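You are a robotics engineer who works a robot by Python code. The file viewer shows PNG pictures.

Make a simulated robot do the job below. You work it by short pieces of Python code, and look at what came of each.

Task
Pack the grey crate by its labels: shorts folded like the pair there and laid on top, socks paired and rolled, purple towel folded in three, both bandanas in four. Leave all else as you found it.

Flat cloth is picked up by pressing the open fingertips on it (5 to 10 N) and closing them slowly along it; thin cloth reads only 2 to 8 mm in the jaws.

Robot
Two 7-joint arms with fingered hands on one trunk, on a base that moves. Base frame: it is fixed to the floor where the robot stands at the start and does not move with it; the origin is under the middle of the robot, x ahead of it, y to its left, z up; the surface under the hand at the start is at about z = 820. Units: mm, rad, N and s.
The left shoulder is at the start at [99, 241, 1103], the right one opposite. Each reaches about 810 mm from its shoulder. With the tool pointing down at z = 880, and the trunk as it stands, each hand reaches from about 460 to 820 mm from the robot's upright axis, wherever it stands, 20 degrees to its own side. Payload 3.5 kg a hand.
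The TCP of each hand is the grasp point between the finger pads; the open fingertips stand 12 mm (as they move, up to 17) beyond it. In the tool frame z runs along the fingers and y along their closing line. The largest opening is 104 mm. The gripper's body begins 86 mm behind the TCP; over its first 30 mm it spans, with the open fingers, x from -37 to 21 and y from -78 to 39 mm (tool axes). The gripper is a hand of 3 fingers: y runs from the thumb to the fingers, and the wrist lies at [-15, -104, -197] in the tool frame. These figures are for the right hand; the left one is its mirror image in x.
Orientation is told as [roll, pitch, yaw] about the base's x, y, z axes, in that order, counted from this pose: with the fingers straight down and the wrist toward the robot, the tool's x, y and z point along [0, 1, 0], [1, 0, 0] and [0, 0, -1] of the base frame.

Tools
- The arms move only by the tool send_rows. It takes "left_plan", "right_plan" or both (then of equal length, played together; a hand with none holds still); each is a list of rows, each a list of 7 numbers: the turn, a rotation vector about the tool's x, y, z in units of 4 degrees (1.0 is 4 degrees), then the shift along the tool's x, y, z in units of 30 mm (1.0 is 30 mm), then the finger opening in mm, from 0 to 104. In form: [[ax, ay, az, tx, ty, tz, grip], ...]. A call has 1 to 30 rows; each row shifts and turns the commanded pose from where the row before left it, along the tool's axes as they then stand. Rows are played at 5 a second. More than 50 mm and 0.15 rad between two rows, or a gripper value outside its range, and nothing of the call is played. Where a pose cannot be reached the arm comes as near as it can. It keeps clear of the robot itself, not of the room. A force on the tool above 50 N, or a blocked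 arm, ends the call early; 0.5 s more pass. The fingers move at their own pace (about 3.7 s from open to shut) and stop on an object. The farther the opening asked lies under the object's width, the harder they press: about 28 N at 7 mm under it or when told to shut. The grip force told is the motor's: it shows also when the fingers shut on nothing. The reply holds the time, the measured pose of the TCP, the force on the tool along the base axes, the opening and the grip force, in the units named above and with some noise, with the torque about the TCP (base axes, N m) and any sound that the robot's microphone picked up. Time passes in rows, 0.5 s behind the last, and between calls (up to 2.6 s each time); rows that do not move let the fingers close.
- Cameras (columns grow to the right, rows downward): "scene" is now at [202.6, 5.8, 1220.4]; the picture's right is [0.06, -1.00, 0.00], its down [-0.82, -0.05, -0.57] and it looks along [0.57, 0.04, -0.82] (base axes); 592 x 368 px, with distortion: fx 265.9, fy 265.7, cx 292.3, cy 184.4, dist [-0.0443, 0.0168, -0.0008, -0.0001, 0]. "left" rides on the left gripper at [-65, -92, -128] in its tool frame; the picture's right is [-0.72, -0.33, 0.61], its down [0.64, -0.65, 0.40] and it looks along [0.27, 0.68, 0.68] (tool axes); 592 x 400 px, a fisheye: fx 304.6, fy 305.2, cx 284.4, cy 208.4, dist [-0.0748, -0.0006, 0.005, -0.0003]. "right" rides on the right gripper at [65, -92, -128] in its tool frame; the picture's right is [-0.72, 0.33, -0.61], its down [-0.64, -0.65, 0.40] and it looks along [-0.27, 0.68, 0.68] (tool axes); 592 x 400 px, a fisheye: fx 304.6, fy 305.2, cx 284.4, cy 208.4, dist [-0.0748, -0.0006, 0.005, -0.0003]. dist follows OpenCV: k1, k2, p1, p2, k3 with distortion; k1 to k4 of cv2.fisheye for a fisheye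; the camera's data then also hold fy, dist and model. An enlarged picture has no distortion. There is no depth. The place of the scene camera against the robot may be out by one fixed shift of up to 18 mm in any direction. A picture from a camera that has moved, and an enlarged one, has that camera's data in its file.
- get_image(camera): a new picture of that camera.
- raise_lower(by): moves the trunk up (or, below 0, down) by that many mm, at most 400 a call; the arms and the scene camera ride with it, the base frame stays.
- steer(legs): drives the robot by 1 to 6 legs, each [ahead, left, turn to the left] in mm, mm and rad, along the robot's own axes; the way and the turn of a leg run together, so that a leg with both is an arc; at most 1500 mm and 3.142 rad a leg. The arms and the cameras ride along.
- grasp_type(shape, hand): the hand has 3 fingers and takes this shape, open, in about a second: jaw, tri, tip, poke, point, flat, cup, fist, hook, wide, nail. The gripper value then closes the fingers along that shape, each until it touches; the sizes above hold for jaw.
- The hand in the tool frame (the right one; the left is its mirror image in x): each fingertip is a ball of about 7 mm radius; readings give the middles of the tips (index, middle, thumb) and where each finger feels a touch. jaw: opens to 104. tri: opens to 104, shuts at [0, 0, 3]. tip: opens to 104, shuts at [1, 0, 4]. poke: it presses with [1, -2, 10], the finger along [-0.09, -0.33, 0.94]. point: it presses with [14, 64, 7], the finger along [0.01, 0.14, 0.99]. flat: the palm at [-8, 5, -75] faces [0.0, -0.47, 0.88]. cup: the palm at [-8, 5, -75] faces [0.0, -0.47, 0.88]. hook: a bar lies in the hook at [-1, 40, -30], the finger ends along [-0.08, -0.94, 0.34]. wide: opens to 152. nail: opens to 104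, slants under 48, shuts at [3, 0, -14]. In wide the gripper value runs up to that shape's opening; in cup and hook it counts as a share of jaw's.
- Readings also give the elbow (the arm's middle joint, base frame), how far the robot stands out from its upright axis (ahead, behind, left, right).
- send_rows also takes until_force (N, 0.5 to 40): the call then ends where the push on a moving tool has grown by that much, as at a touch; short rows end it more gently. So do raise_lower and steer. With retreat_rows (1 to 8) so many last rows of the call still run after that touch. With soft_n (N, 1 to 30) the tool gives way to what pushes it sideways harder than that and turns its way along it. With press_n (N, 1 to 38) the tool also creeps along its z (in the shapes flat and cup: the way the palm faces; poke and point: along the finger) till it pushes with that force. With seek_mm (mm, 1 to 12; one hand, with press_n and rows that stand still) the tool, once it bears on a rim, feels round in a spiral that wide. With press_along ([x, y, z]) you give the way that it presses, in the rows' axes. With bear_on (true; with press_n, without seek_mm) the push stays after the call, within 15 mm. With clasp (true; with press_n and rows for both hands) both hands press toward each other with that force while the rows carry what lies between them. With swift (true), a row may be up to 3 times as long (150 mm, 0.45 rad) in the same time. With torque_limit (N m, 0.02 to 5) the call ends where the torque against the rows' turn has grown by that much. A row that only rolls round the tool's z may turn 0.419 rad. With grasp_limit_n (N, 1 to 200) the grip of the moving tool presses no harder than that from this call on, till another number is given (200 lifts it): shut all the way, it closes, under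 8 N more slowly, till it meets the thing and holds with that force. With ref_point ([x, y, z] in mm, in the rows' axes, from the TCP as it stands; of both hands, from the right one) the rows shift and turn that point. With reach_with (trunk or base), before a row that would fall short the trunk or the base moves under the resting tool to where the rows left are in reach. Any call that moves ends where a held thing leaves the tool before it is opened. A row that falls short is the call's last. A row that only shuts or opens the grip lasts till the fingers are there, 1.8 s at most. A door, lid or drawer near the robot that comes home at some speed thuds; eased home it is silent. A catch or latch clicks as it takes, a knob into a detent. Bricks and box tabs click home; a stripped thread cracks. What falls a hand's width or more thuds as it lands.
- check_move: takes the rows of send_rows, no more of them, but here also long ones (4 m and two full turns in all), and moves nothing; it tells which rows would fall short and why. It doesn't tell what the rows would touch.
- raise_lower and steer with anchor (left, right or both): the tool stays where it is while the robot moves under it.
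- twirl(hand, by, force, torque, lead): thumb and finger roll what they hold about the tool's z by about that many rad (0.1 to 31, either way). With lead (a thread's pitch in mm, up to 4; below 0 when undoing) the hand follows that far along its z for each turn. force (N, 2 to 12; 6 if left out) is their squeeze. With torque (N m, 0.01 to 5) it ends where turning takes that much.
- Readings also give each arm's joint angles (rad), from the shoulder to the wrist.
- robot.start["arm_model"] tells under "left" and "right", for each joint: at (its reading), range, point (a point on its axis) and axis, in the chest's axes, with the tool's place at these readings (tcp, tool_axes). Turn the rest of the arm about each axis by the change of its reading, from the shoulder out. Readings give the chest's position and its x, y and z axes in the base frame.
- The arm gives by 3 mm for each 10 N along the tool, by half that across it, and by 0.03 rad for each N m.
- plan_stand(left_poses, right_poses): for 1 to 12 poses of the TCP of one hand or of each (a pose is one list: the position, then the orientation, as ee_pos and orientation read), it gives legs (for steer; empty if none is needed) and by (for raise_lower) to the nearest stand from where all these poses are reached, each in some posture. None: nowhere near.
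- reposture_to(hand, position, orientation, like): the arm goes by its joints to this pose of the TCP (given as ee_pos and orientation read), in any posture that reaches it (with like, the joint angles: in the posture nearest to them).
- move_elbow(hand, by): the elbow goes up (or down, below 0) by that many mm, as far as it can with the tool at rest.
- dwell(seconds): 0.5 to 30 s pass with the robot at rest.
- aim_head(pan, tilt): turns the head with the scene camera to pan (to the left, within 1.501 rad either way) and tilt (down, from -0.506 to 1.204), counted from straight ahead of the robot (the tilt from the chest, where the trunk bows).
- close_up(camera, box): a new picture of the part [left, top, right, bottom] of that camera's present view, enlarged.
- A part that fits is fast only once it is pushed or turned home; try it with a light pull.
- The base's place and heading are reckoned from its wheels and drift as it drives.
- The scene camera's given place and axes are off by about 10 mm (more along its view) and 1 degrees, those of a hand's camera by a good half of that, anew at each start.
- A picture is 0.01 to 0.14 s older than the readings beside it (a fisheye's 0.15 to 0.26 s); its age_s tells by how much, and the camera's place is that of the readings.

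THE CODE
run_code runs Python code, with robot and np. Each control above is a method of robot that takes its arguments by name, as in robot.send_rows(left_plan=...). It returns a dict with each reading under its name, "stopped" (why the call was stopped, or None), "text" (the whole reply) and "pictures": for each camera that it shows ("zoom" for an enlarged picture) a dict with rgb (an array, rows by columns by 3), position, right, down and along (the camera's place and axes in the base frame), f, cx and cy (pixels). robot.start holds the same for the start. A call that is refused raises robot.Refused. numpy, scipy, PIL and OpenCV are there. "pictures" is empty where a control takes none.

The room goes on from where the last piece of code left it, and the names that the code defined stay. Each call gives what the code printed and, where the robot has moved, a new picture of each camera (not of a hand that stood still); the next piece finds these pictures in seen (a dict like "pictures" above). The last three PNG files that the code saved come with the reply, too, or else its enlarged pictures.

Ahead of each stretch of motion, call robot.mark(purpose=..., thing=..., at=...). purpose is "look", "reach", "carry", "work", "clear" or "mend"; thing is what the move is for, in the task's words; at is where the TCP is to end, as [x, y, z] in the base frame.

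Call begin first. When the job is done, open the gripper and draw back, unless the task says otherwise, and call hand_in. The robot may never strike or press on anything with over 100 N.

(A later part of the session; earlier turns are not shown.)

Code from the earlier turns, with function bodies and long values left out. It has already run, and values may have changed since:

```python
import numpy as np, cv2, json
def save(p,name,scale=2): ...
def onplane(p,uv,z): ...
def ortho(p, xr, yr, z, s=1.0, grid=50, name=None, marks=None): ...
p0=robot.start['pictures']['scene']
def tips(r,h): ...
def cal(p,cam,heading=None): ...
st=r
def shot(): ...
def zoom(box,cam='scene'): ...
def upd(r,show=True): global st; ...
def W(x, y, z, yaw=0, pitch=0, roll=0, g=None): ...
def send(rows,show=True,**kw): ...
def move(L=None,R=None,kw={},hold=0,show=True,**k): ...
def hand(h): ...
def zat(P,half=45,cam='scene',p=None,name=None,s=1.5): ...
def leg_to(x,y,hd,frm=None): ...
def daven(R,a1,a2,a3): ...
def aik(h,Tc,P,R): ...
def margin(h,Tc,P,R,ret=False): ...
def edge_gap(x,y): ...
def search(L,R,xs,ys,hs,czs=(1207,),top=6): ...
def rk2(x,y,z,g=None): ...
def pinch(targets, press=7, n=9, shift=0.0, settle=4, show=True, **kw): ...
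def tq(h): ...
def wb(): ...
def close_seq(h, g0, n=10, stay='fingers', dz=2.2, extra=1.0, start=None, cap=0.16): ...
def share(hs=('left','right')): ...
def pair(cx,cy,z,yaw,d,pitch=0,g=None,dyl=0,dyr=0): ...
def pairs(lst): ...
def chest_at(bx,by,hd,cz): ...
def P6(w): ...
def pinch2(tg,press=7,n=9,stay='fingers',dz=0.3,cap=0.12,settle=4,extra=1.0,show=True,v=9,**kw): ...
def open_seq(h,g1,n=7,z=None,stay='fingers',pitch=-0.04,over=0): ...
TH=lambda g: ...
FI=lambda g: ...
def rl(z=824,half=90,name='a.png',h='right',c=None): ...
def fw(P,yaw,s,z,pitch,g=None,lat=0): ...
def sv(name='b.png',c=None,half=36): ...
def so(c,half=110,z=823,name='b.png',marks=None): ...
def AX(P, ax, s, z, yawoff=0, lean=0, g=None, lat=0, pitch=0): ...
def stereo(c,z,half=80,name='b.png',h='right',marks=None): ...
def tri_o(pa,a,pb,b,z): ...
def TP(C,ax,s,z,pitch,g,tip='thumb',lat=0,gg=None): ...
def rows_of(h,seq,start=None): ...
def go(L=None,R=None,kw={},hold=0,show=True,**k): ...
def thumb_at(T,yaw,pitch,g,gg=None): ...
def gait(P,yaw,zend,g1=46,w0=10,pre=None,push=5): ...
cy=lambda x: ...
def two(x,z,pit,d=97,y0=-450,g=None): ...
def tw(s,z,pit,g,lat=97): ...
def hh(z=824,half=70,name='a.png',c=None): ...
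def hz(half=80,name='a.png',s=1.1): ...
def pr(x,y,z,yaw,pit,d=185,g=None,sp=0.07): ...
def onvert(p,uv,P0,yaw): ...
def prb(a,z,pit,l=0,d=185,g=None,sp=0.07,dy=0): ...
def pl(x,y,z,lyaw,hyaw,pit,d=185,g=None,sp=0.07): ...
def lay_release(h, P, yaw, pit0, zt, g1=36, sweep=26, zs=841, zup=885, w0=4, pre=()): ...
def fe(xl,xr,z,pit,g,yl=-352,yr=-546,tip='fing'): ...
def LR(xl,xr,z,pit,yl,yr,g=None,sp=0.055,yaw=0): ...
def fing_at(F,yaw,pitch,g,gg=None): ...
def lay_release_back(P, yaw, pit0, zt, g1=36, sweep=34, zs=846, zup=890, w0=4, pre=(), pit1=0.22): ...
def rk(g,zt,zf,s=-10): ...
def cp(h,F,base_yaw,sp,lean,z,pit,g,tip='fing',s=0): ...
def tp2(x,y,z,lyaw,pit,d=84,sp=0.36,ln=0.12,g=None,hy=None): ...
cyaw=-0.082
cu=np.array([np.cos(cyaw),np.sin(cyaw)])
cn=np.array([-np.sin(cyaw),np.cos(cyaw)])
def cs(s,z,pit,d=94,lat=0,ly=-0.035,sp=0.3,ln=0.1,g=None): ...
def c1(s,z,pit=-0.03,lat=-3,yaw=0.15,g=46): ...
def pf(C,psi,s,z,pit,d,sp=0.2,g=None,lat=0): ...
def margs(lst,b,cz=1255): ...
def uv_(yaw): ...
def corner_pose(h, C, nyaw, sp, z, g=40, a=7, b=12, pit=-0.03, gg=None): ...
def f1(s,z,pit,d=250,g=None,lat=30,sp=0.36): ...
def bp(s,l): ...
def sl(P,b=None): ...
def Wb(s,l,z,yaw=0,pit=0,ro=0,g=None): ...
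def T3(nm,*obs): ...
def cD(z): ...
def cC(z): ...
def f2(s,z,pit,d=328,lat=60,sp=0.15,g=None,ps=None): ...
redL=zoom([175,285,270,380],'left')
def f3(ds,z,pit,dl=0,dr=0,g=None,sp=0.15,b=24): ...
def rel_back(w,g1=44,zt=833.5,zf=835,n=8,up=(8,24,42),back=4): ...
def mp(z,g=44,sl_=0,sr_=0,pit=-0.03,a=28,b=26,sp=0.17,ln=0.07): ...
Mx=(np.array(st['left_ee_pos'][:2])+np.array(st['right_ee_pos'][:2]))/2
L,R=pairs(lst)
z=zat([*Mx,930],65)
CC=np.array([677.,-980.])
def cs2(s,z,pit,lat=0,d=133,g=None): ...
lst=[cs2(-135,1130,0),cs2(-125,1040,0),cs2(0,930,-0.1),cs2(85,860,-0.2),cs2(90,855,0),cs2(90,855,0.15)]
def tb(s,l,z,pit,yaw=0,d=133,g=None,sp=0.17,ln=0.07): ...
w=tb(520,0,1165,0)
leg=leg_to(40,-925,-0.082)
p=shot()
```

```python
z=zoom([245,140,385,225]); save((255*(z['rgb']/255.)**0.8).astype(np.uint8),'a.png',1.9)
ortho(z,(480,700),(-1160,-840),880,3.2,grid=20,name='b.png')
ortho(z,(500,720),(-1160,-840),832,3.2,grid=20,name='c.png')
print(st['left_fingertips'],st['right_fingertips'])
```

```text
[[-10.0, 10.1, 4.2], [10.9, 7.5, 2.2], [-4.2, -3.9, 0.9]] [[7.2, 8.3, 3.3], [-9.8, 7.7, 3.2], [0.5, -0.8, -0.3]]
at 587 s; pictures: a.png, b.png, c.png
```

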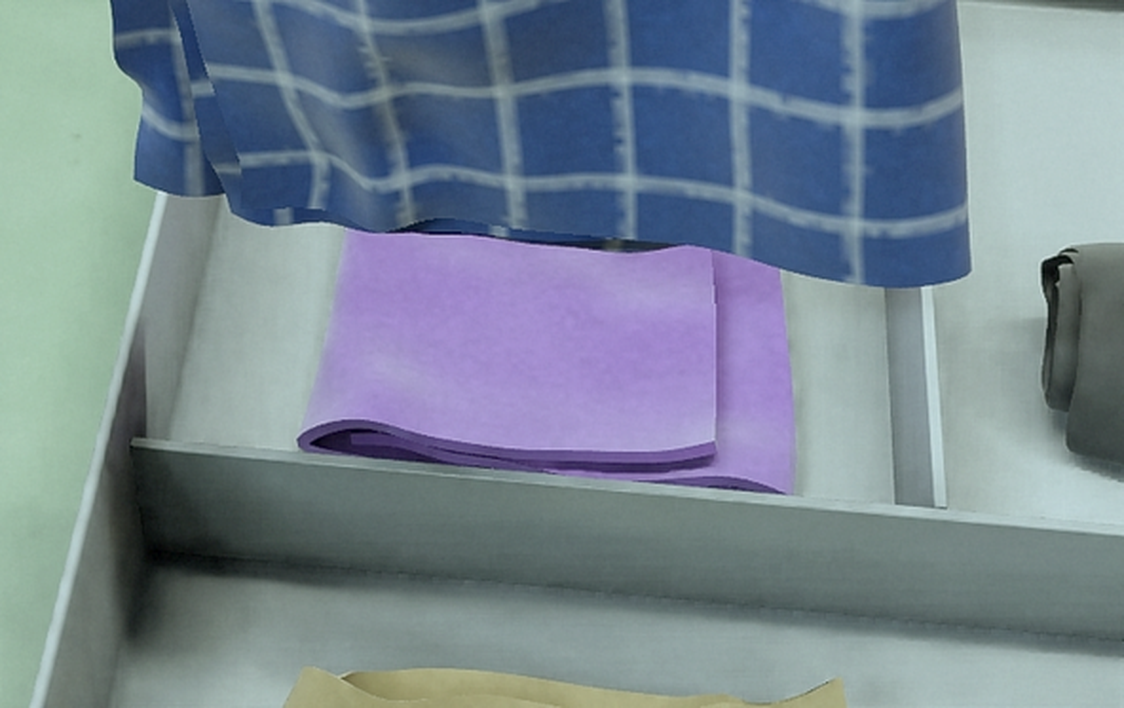

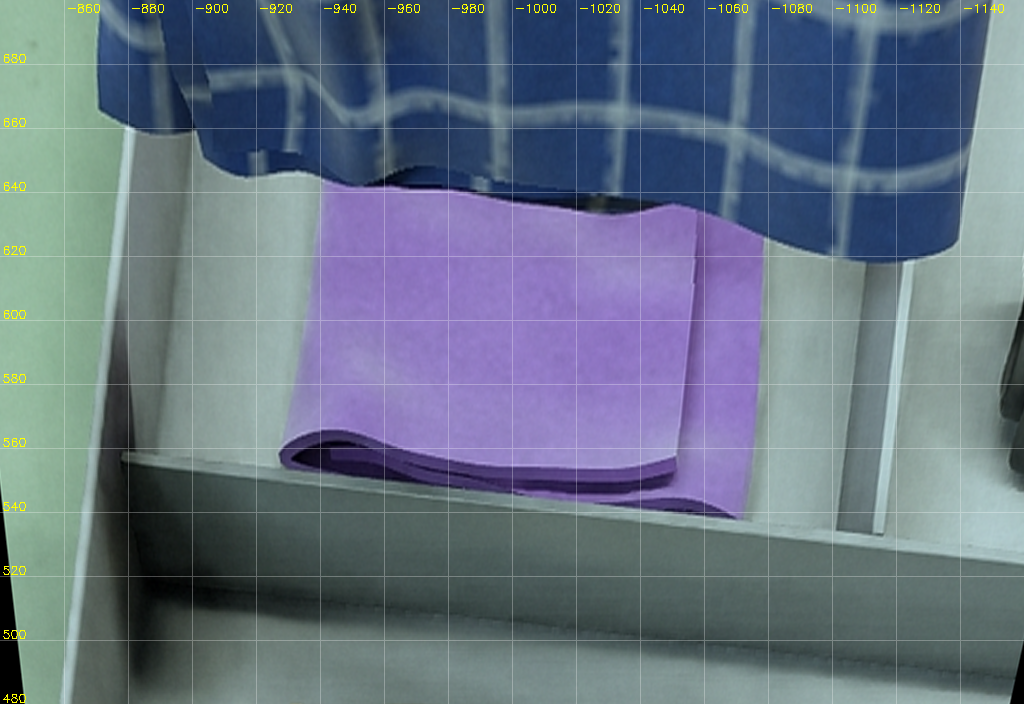

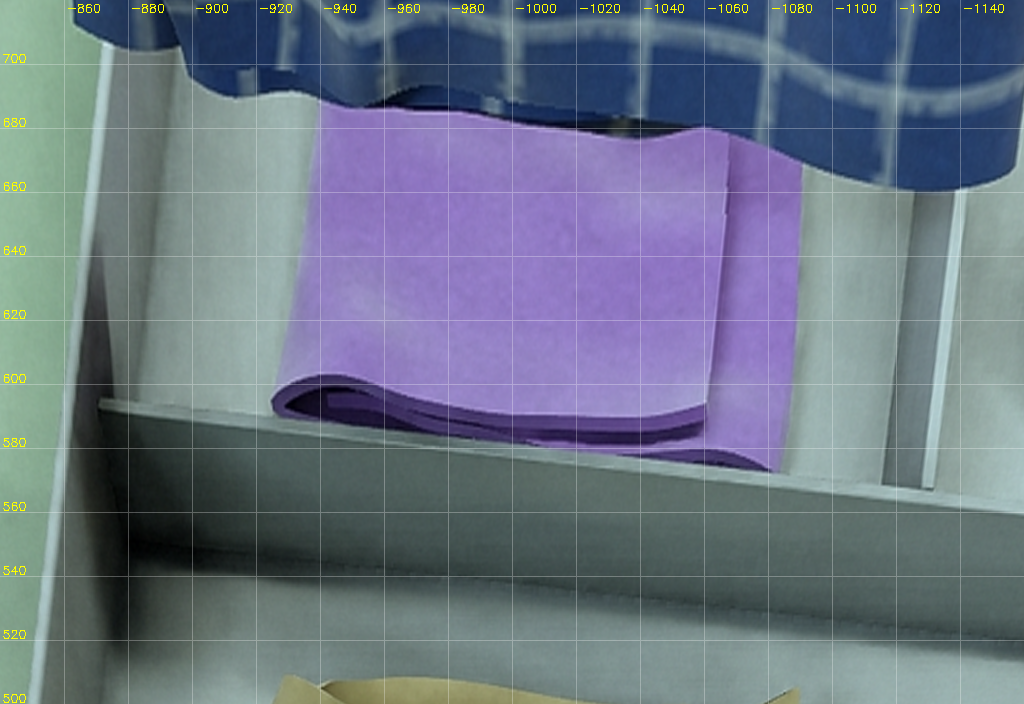

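```python
CC=np.array([692,-1011.6]); cyaw=-0.102; cu,cn=uv_(cyaw)
lst=[cs2(-112,1075,0,8),cs2(-106,1040,0,8),cs2(-74,1018,-0.02,7),cs2(-20,970,-0.08,6),cs2(36,908,-0.14,4),cs2(70,872,-0.17,3),cs2(80,863,-0.17,3)]
print(margs(lst,tuple(st['robot x, y, heading']),1203))
upd(robot.raise_lower(by=-55),False); print(st['chest position'],st['left_ee_pos'],st['stopped'])
L,R=pairs(lst); go(L,R,v=20)
z=zat([690,-1010,845],42); save((255*(z['rgb']/255.)**0.7).astype(np.uint8),'b.png',1.8)
hz(150)
```

```text
[(0.72, 0.7), (0.72, 0.7), (0.84, 0.82), (0.8, 0.85), (0.53, 0.59), (0.17, 0.22), (0.05, 0.1)]
[89.4, -936.9, 1204.4] [569.0, -914.7, 1110.9] None
18 rows: every row is in reach
t 592.5 stopped: None base [43.6, -930.9, -0.101] chest z 1203.8
  left [779.3, -950.2, 862.2] [-0.068, -0.168, -0.276] F [0.4, -0.7, 0.5] w 2.1 gf 28.2
  right [766.2, -1082.4, 861.6] [0.07, -0.169, 0.073] F [-0.8, -0.4, -0.4] w 3.8 gf 27.9
   > left joints allow a turn about the tool's z of: [0.0, -0.349]
   > right joints allow a turn about the tool's z of: [0.524, 0.0]
at 593 s; pictures: scene, right, left, b.png, a.png
```

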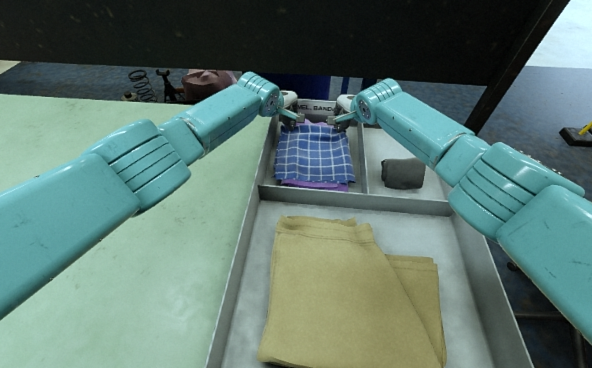

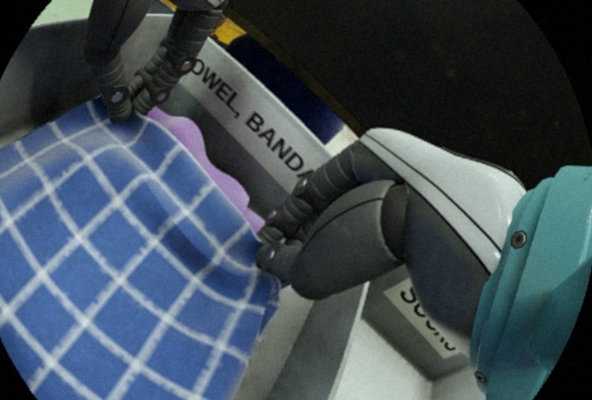

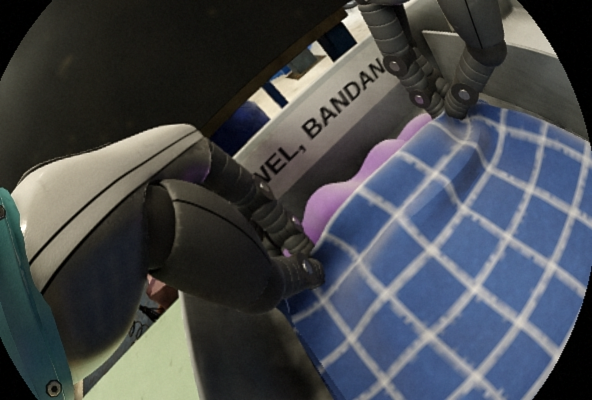

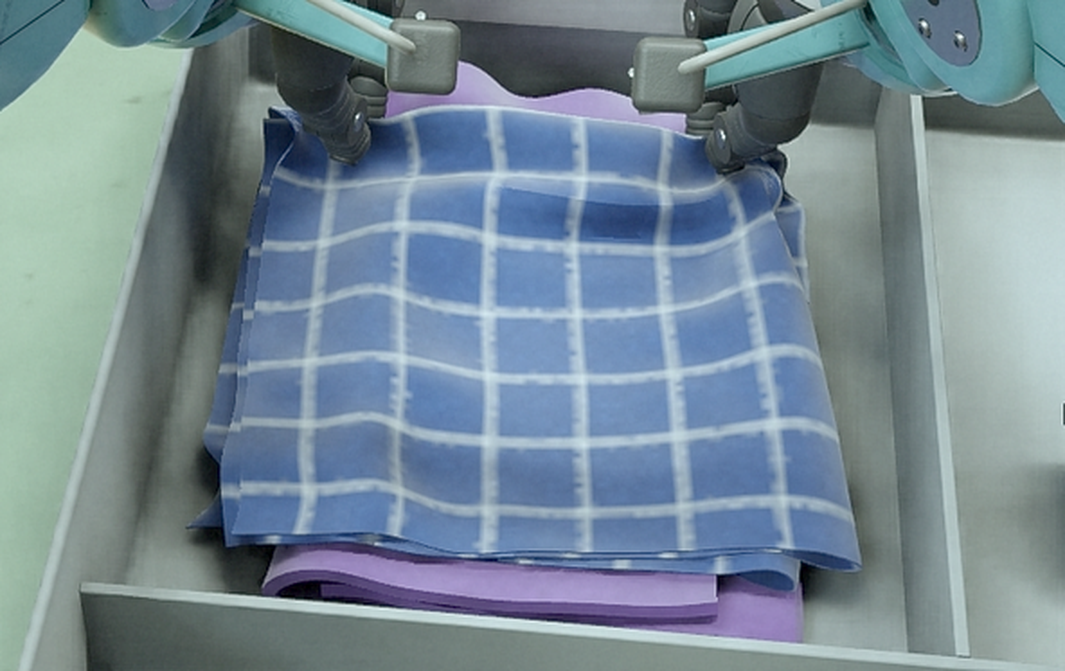

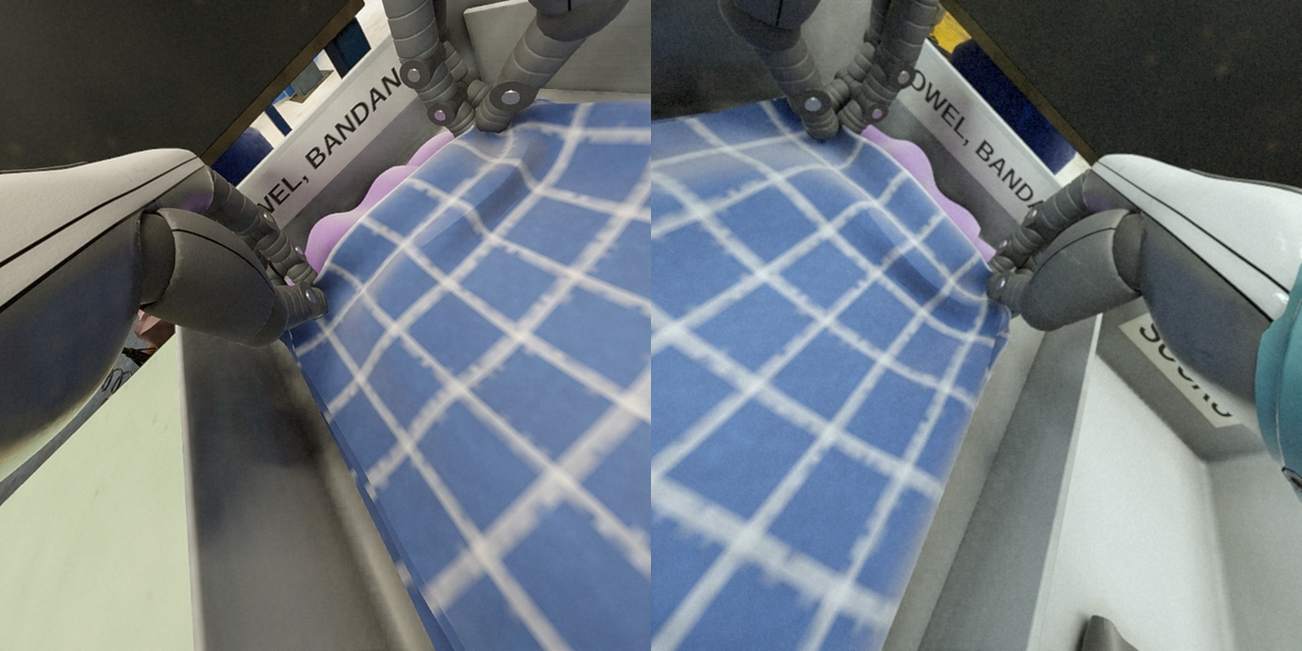

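```python
robot.mark(purpose='clear',thing='blue bandana',at=[float(v) for v in cs2(70,905,-0.17,3)[0][0]])
lst=[cs2(81,863,-0.17,3,g=9),cs2(82,863,-0.17,3,g=16),cs2(83,864,-0.17,3,g=23),cs2(84,866,-0.17,3,g=29),cs2(85,871,-0.17,3,g=32),cs2(85,880,-0.17,3,g=32),cs2(84,892,-0.17,3,g=32),cs2(80,905,-0.17,3,g=32)]
L,R=pairs(lst); send({'left_plan':rows_of('left',L),'right_plan':rows_of('right',R)})
z=zat([690,-1010,845],42); save((255*(z['rgb']/255.)**0.7).astype(np.uint8),'b.png',1.8)
hz(150)
```

```text
t 594.7 stopped: None base [43.6, -930.9, -0.101] chest z 1203.6
  left [779.5, -950.1, 904.8] [-0.07, -0.171, -0.269] F [0.3, -0.4, -0.2] w 31.8 gf 0.1
  right [765.6, -1083.7, 904.4] [0.07, -0.171, 0.063] F [-0.4, -0.7, -0.4] w 30.8 gf 0.2
   > left joints allow a turn about the tool's z of: [0.175, -0.524]
   > right joints allow a turn about the tool's z of: [0.698, -0.175]
at 595 s; pictures: scene, right, left, b.png, a.png
```

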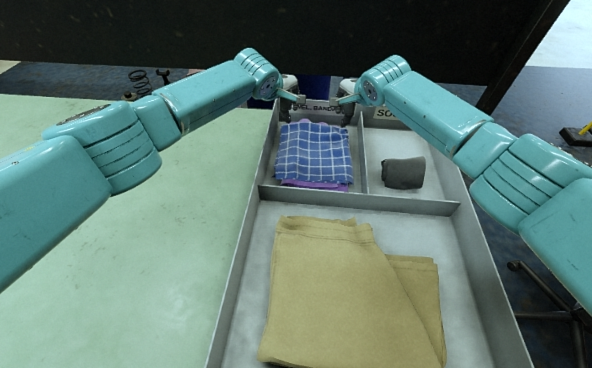

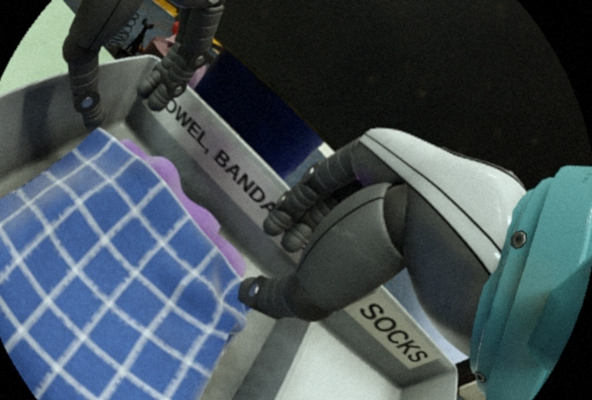

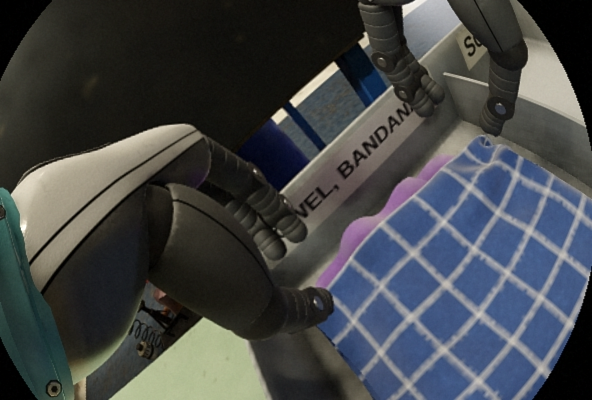

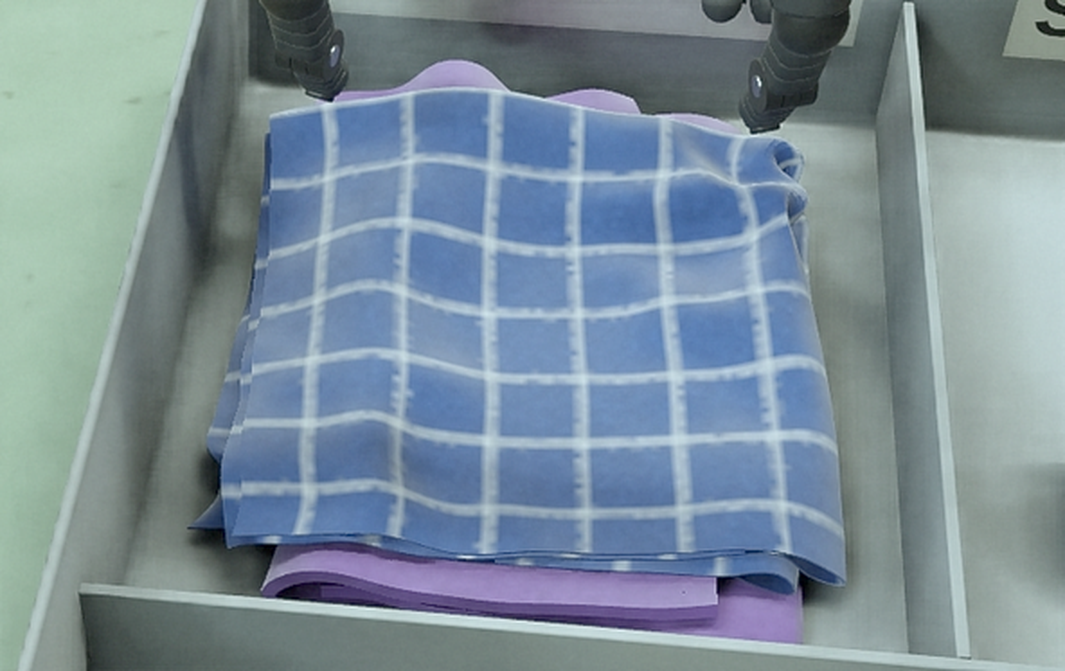

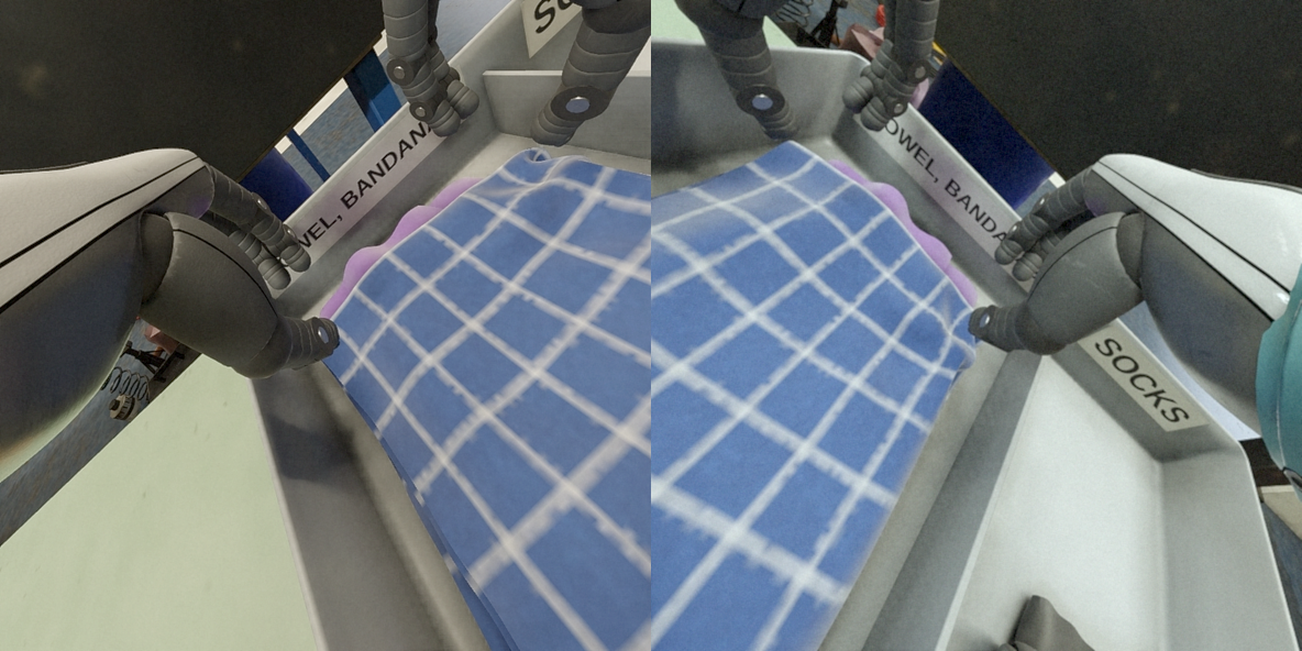

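```python
for nm,uv in dict(R1=(575,779),R2=(304,626),R1a=(483,610),R1b=(650,600),R2a=(385,523),R2b=(262,510),tc=(83,693)).items(): print(nm,onplane(redL,np.array(uv)/1.6,821)[0].round())
print(redL['position'])
ortho(redL,(700,1060),(100,480),823,2.6,grid=20,name='a.png')
```

```text
R1 [813. 329. 821.]
R2 [949. 339. 821.]
R1a [870. 303. 821.]
R1b [804. 275. 821.]
R2a [926. 298. 821.]
R2b [989. 316. 821.]
tc [1053.  403.  821.]
[ 336.392   60.454 1356.475]
at 595 s; pictures: a.png
```

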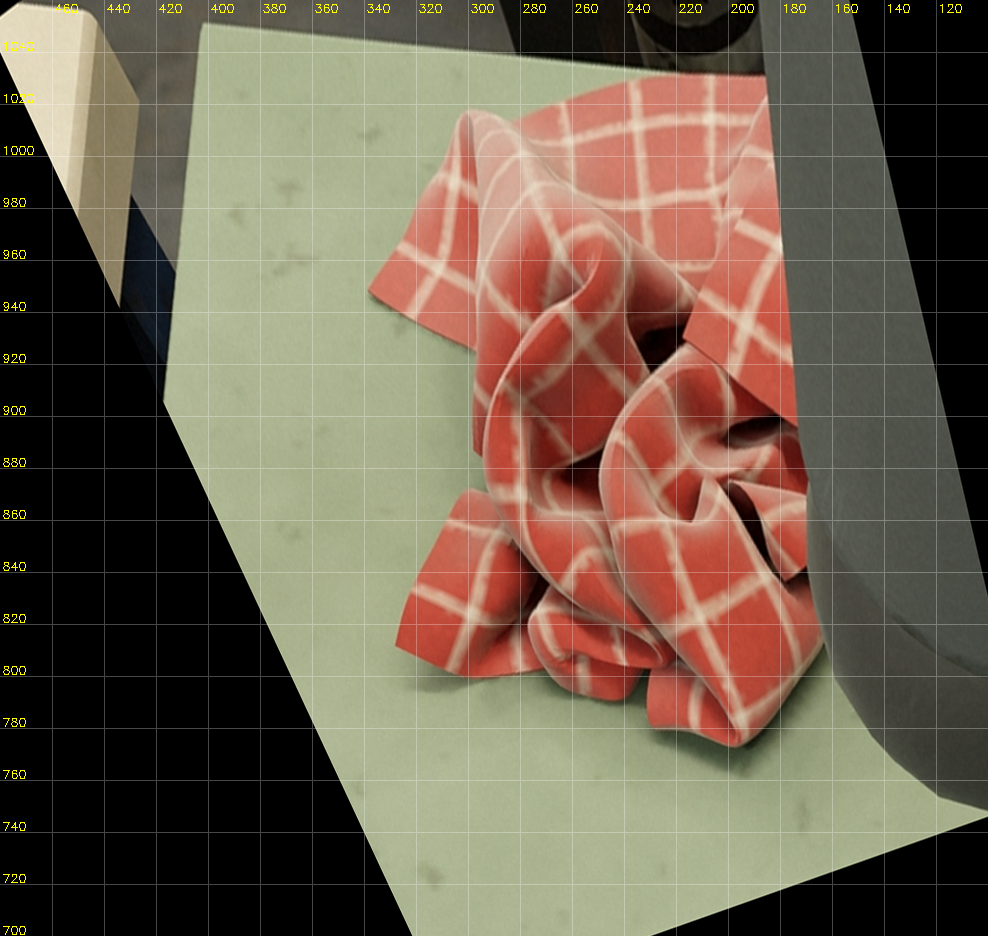

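```python
pc=cal(p0,'scene',0)
for uv in ((130,563),(330,630),(375,635),(240,575),(350,595)):
    print(uv,[onplane(pc,np.array(uv)/2,z)[0].round()[:2] for z in(0,100,300)])
print('base rim',[onplane(pc,np.array((575,690))/2,z)[0].round()[:2] for z in(100,200,300)])
for yw in(-0.5,-0.9,-1.2):
    print(yw,search([W(850,305,831,yw,-0.06)],None,range(40,131,30),range(-50,301,50),(-0.6,-0.45,-0.3,-0.15),czs=(1203,),top=6))
print(sl(st['left_ee_pos']),sl(st['right_ee_pos']))
```

```text
(130, 563) [array([ 422., 1042.]), array([402., 955.]), array([364., 783.])]
(330, 630) [array([319., 538.]), array([308., 493.]), array([287., 403.])]
(375, 635) [array([317., 439.]), array([306., 403.]), array([285., 329.])]
(240, 575) [array([414., 777.]), array([396., 712.]), array([358., 583.])]
(350, 595) [array([391., 516.]), array([374., 473.]), array([341., 387.])]
base rim [array([240.,  12.]), array([235.,  10.]), array([230.,   8.])]
-0.5 [(1.08, 130, 150, -0.6, 1203), (1.06, 130, 250, -0.6, 1203), (1.05, 130, 200, -0.6, 1203), (1.04, 130, 300, -0.6, 1203), (0.99, 130, 100, -0.6, 1203), (0.88, 130, 200, -0.45, 1203)]
-0.9 [(0.8, 130, 250, -0.6, 1203), (0.79, 130, 200, -0.6, 1203), (0.77, 130, 300, -0.6, 1203), (0.72, 130, 150, -0.6, 1203), (0.6, 130, 100, -0.6, 1203), (0.56, 130, 200, -0.45, 1203)]
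-1.2 [(0.5, 130, 250, -0.6, 1203), (0.48, 130, 300, -0.6, 1203), (0.47, 130, 200, -0.6, 1203), (0.39, 130, 150, -0.6, 1203), (0.27, 130, 100, -0.6, 1203), (0.25, 130, 250, -0.45, 1203)]
[734.1  55.1 904.8] [733.7 -79.2 904.4]
at 595 s; pictures: none, as the robot has not moved
```

```python
robot.mark(purpose='reach',thing='red bandana',at=[830,320,900])
L=[Wb(700,75,950,-0.17,-0.14,-0.05,g=36),Wb(560,300,975,-0.17,-0.08,0,g=44),Wb(420,450,985,-0.15,-0.05,0,g=48)]
R=[Wb(700,-95,950,0.17,-0.14,0.05,g=36),Wb(590,-170,965,0.17,-0.08,0,g=44),Wb(480,-240,970,0.17,-0.05,0,g=48)]
go(L,R,v=42,show=False)
leg=leg_to(105,150,-0.55); print(leg)
upd(robot.steer(legs=[leg]))
upd(robot.aim_head(pan=0.5,tilt=0.8),False)
p=shot(); save(p,'a.png',2)
zs=zat([880,250,840],36); save(zs,'b.png',1.8)
zl=zat([860,270,835],85,cam='left'); save(zl,'c.png',1.7)
```

```text
14 rows: every row is in reach
[-290.00168059539124, 1052.5649788170285, -0.44900000000000007]
t 603.9 stopped: None base [96.4, 137.5, -0.566] chest z 1203.2
  left [694.2, 292.4, 984.8] [-0.002, -0.051, -0.716] F [0.1, -0.5, -0.3] w 46.9 gf 0.0
  right [373.7, -320.6, 970.9] [-0.002, -0.049, -0.402] F [-0.9, -0.7, 0.5] w 46.5 gf 0.0
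at 605 s; pictures: scene, right, left, a.png, b.png, c.png
```

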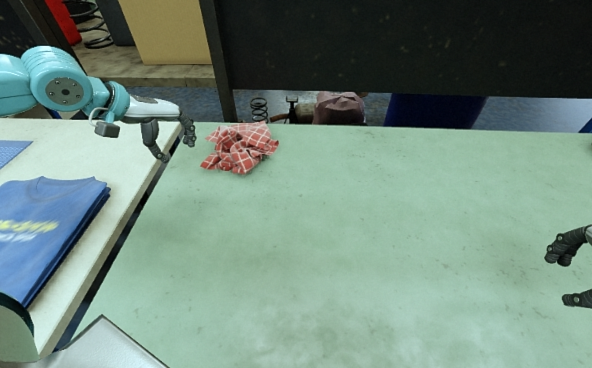

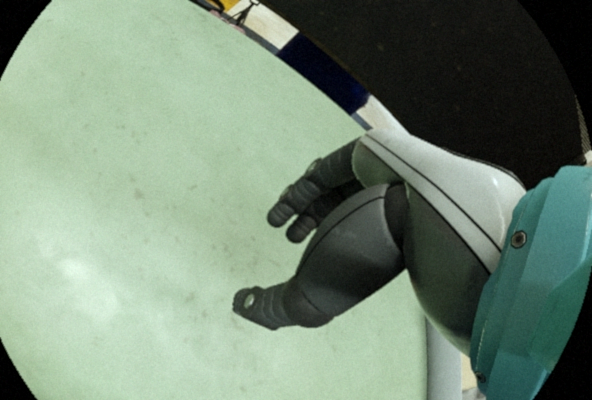

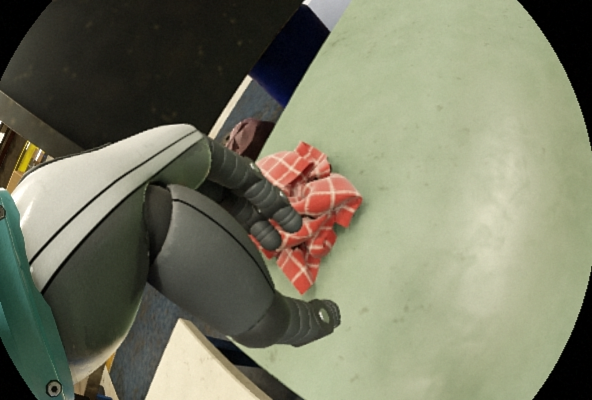

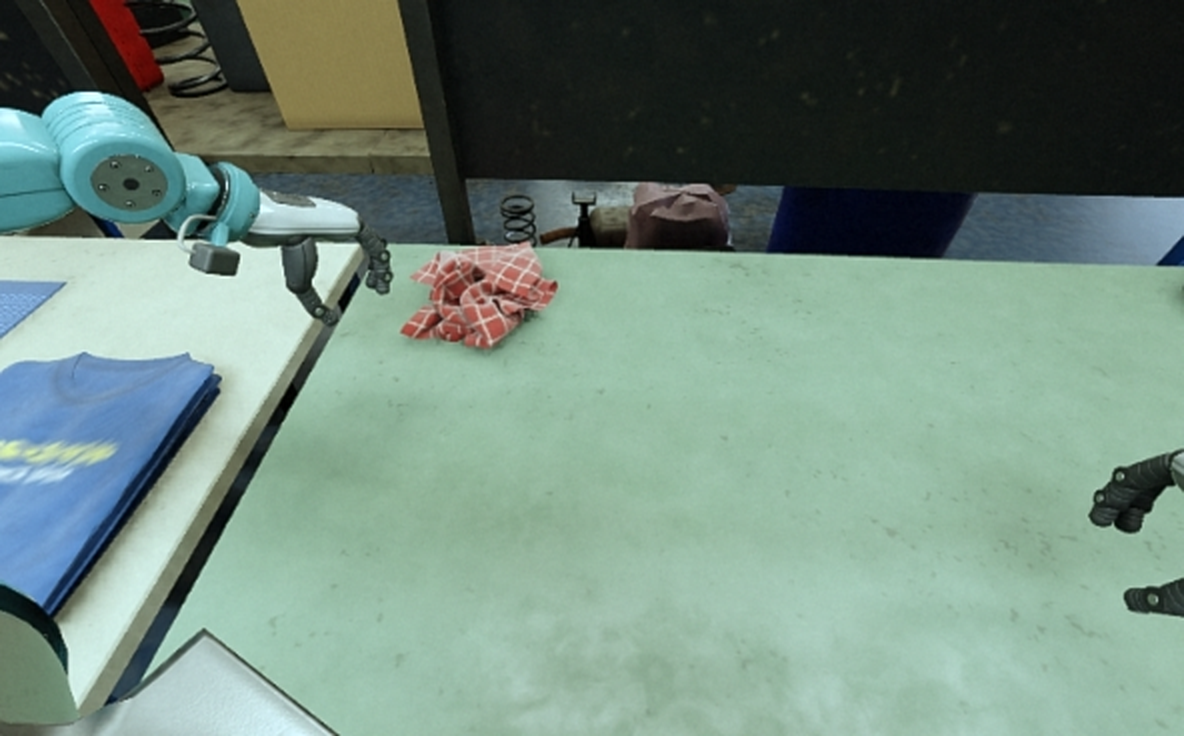

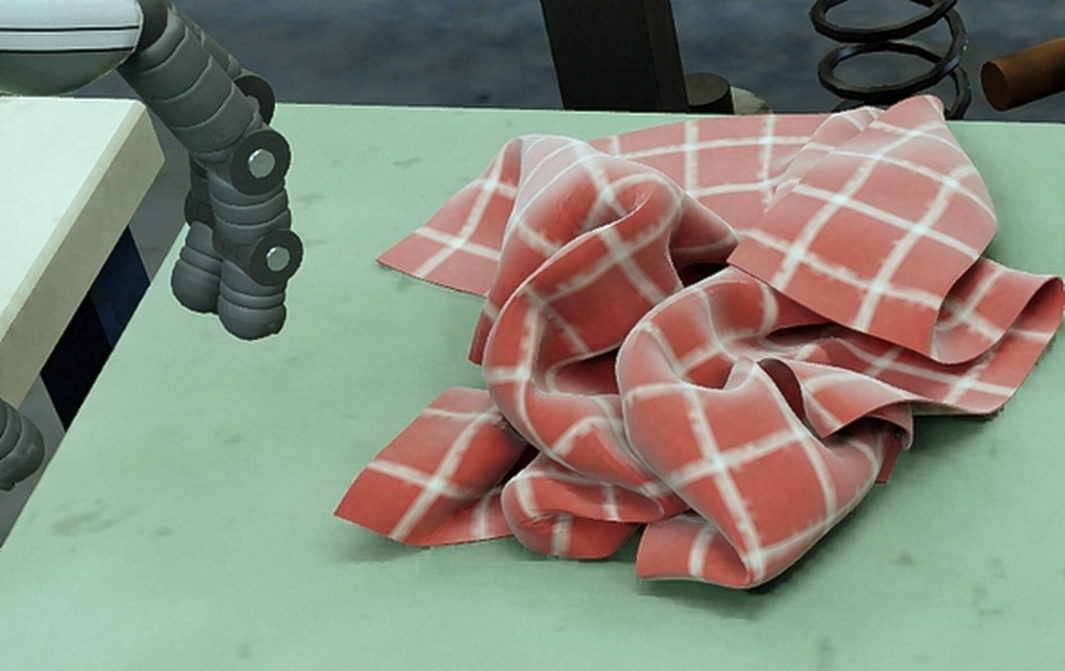

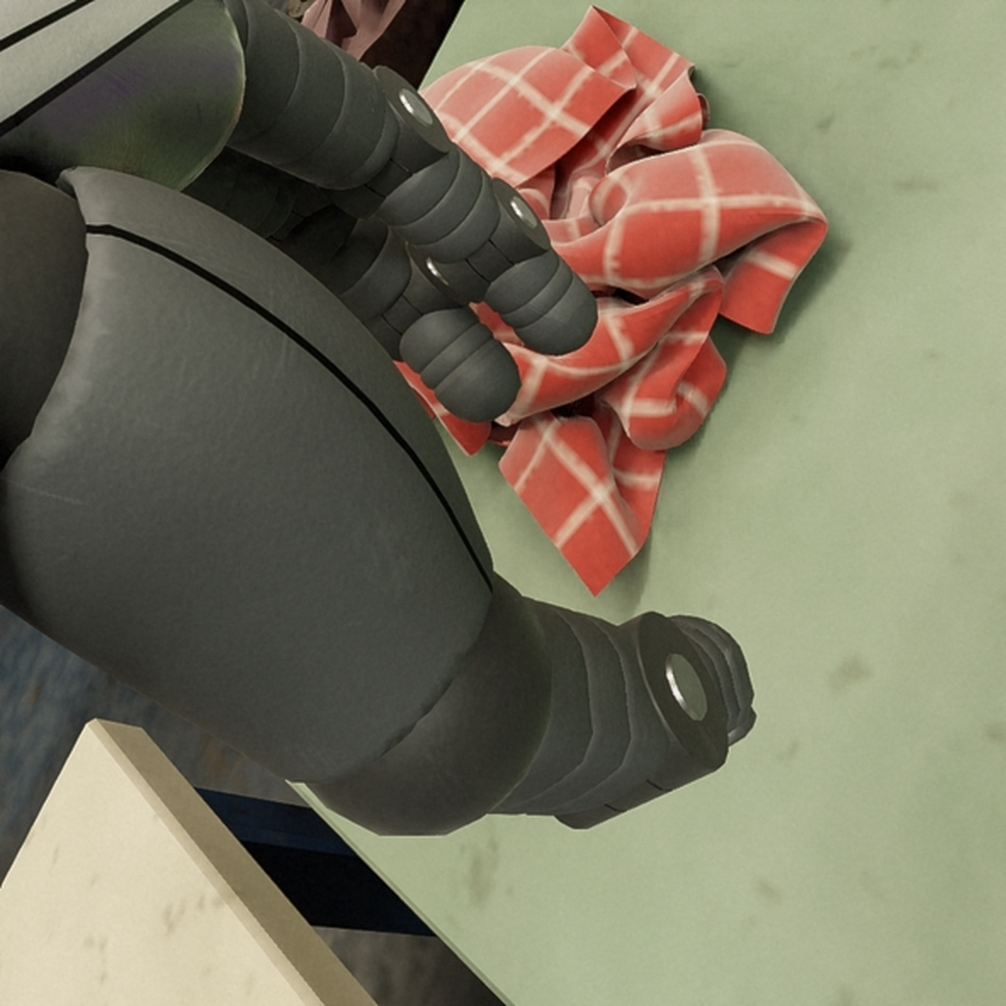

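```python
R1=T3('R1',(zs,(334,515),1.8),(zl,(595,597),1.7))
T3('x1',(zs,(436,487),1.8),(zl,(601,496),1.7))
T3('R1far',(zs,(448,390),1.8),(zl,(499,463),1.7))
T3('near',(zs,(420,547),1.8),(zl,(642,548),1.7))
T3('x2',(zs,(721,462),1.8),(zl,(708,202),1.7))
T3('hid',(zs,(471,360),1.8),(zl,(472,455),1.7))
print('R2',onplane(zs,np.array((377,260))/1.8,822).round())
ortho(zs,(740,1060),(100,420),826,3.0,grid=20,name='a.png')
print([onplane(p,np.array(uv)/2,819.5)[0].round() for uv in ((365,245),(170,630),(1180,266))])
```

```text
R1 [804.6 302.1 836.1] [509.5 518.5 836.1] [0.8, 0.8]
x1 [814.9 273.2 836.4] [533.7 499.6 836.4] [0.9, 0.9]
R1far [852.6 273.  844.5] [565.6 519.7 844.5] [1.6, 1.6]
near [810.5 282.2 815.5] [525.2 504.9 815.5] [0.3, 0.3]
x2 [794.  182.6 859.1] [564.6 411.9 859.1] [1.0, 1.0]
hid [876.7 271.1 835.9] [587.  531.  835.9] [0.7, 0.7]
R2 [[951. 316. 822.]]
[array([1057.,  410.,  820.]), array([423., 455., 820.]), array([ 899., -974.,  820.])]
at 605 s; pictures: a.png
```

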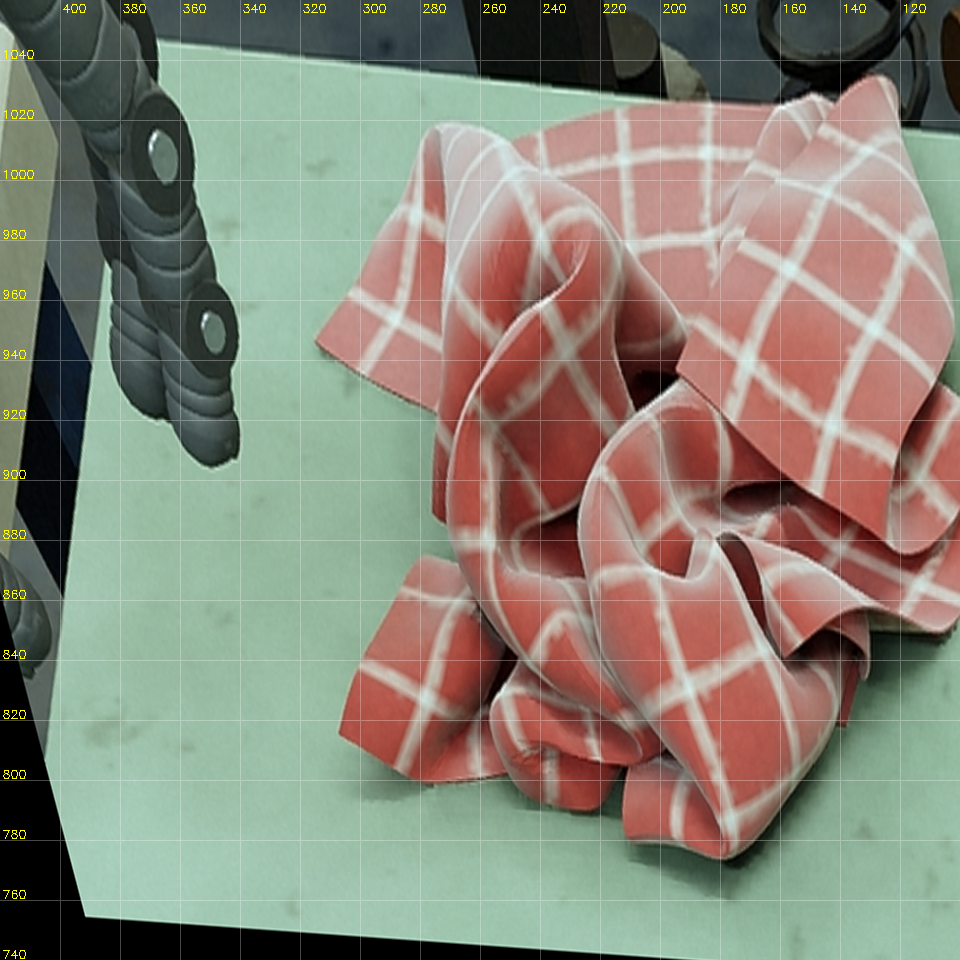

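```python
yr1=-1.05; T=[799,313]
robot.mark(purpose='reach',thing='red bandana (corner)',at=[820,275,830])
go(L=[thumb_at([T[0]-25,T[1]+3,915],-0.95,-0.08,42),thumb_at([*T,862],yr1,-0.05,42)],v=32,show=False)
zl=zat([815,285,830],70,cam='left'); save(zl,'b.png',1.4)
ortho(hand('left'),(740,900),(210,370),834,4,grid=20,name='a.png',marks=tips(st,'left'))
zs=zat([830,270,840],22); save(zs,'c.png',1.5)
```

```text
7 rows: every row is in reach
at 607 s; pictures: scene, left, b.png, a.png, c.png
```

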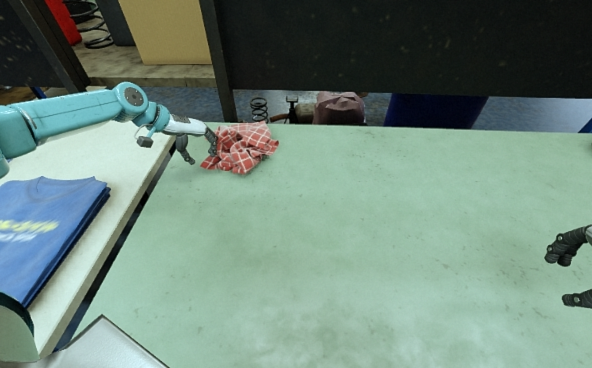

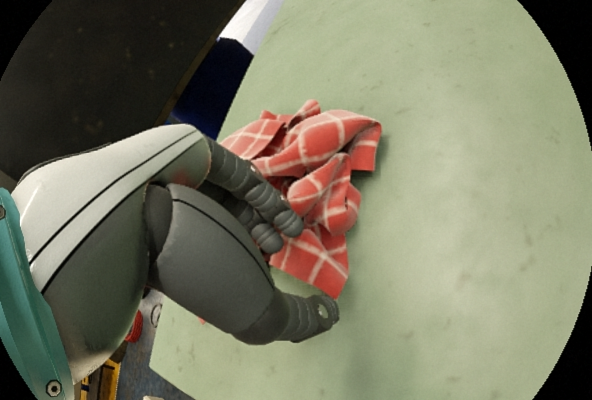

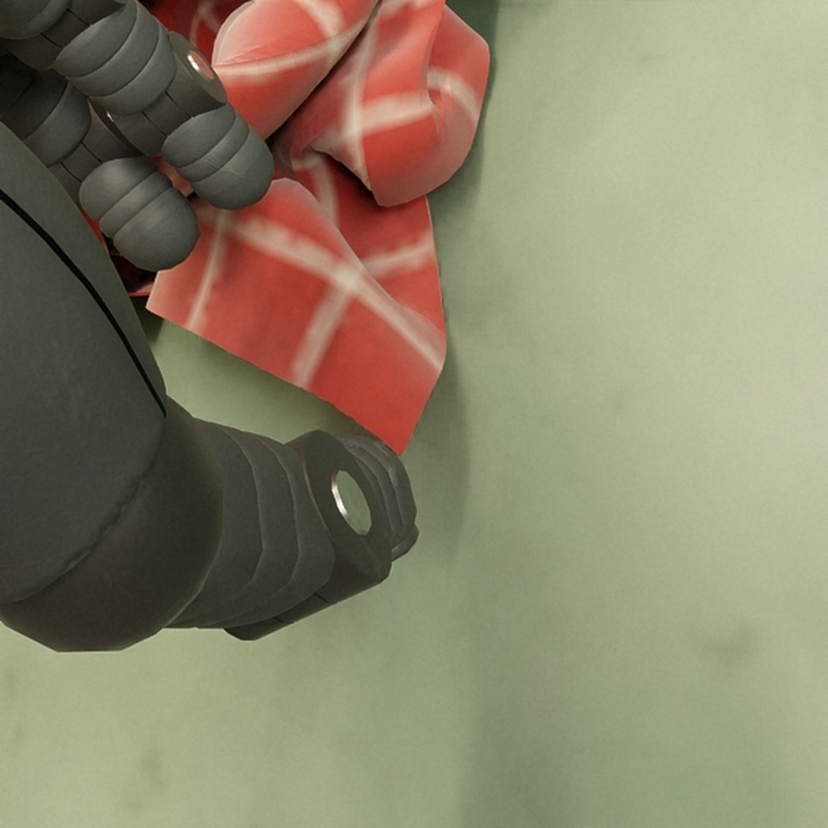

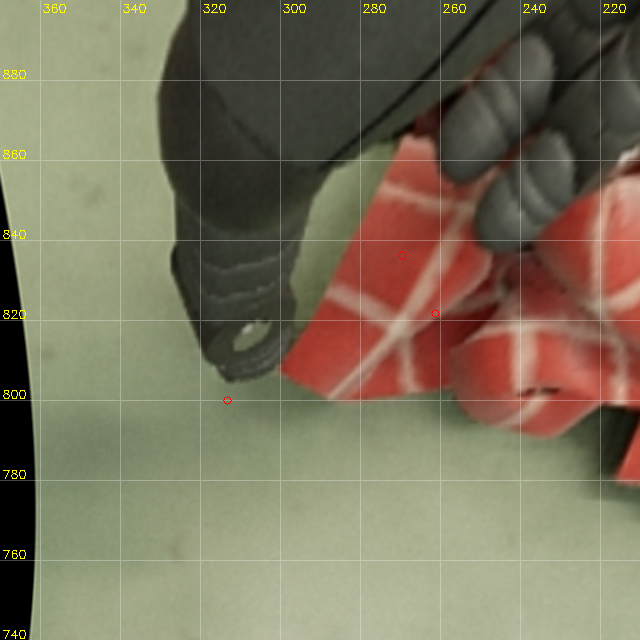

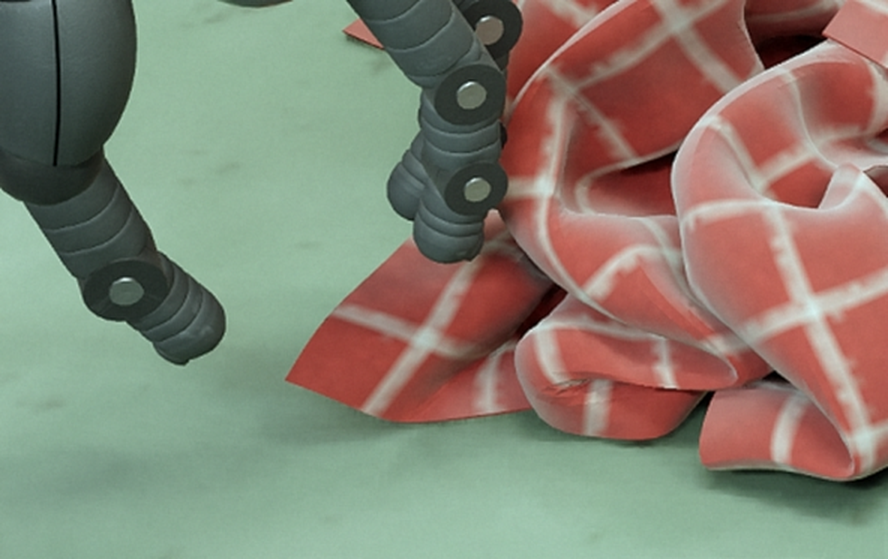

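```python
yr1=-1.15; T=[804,314]
move(L=[thumb_at([*T,838],yr1,-0.04,42)],v=14,show=False)
pinch2({'left':thumb_at([*T,829],yr1,-0.04,42)},press=6,n=10,stay='fingers',dz=0.5,cap=0.12,settle=3)
print(st['left_fingertips'])
zl=zat([822,270,830],70,cam='left'); save(zl,'b.png',1.4)
zs=zat([830,270,840],22); save(zs,'c.png',1.5)
```

```text
t 611.8 stopped: None base [96.4, 137.7, -0.566] chest z 1203.3
  left [823.0, 270.1, 830.7] [-0.005, -0.099, -1.148] F [-1.1, -0.4, 6.5] w 0.3 gf 27.9
  right [372.9, -320.7, 971.0] [0.0, -0.049, -0.402] F [-0.5, -0.2, 0.2] w 46.5 gf 0.0
   > left joints allow a turn about the tool's z of: [0.349, -0.349]
[[-5.5, 5.4, 3.4], [11.8, 3.8, 1.9], [0.6, -2.0, -0.3]]
at 612 s; pictures: scene, left, b.png, c.png
```

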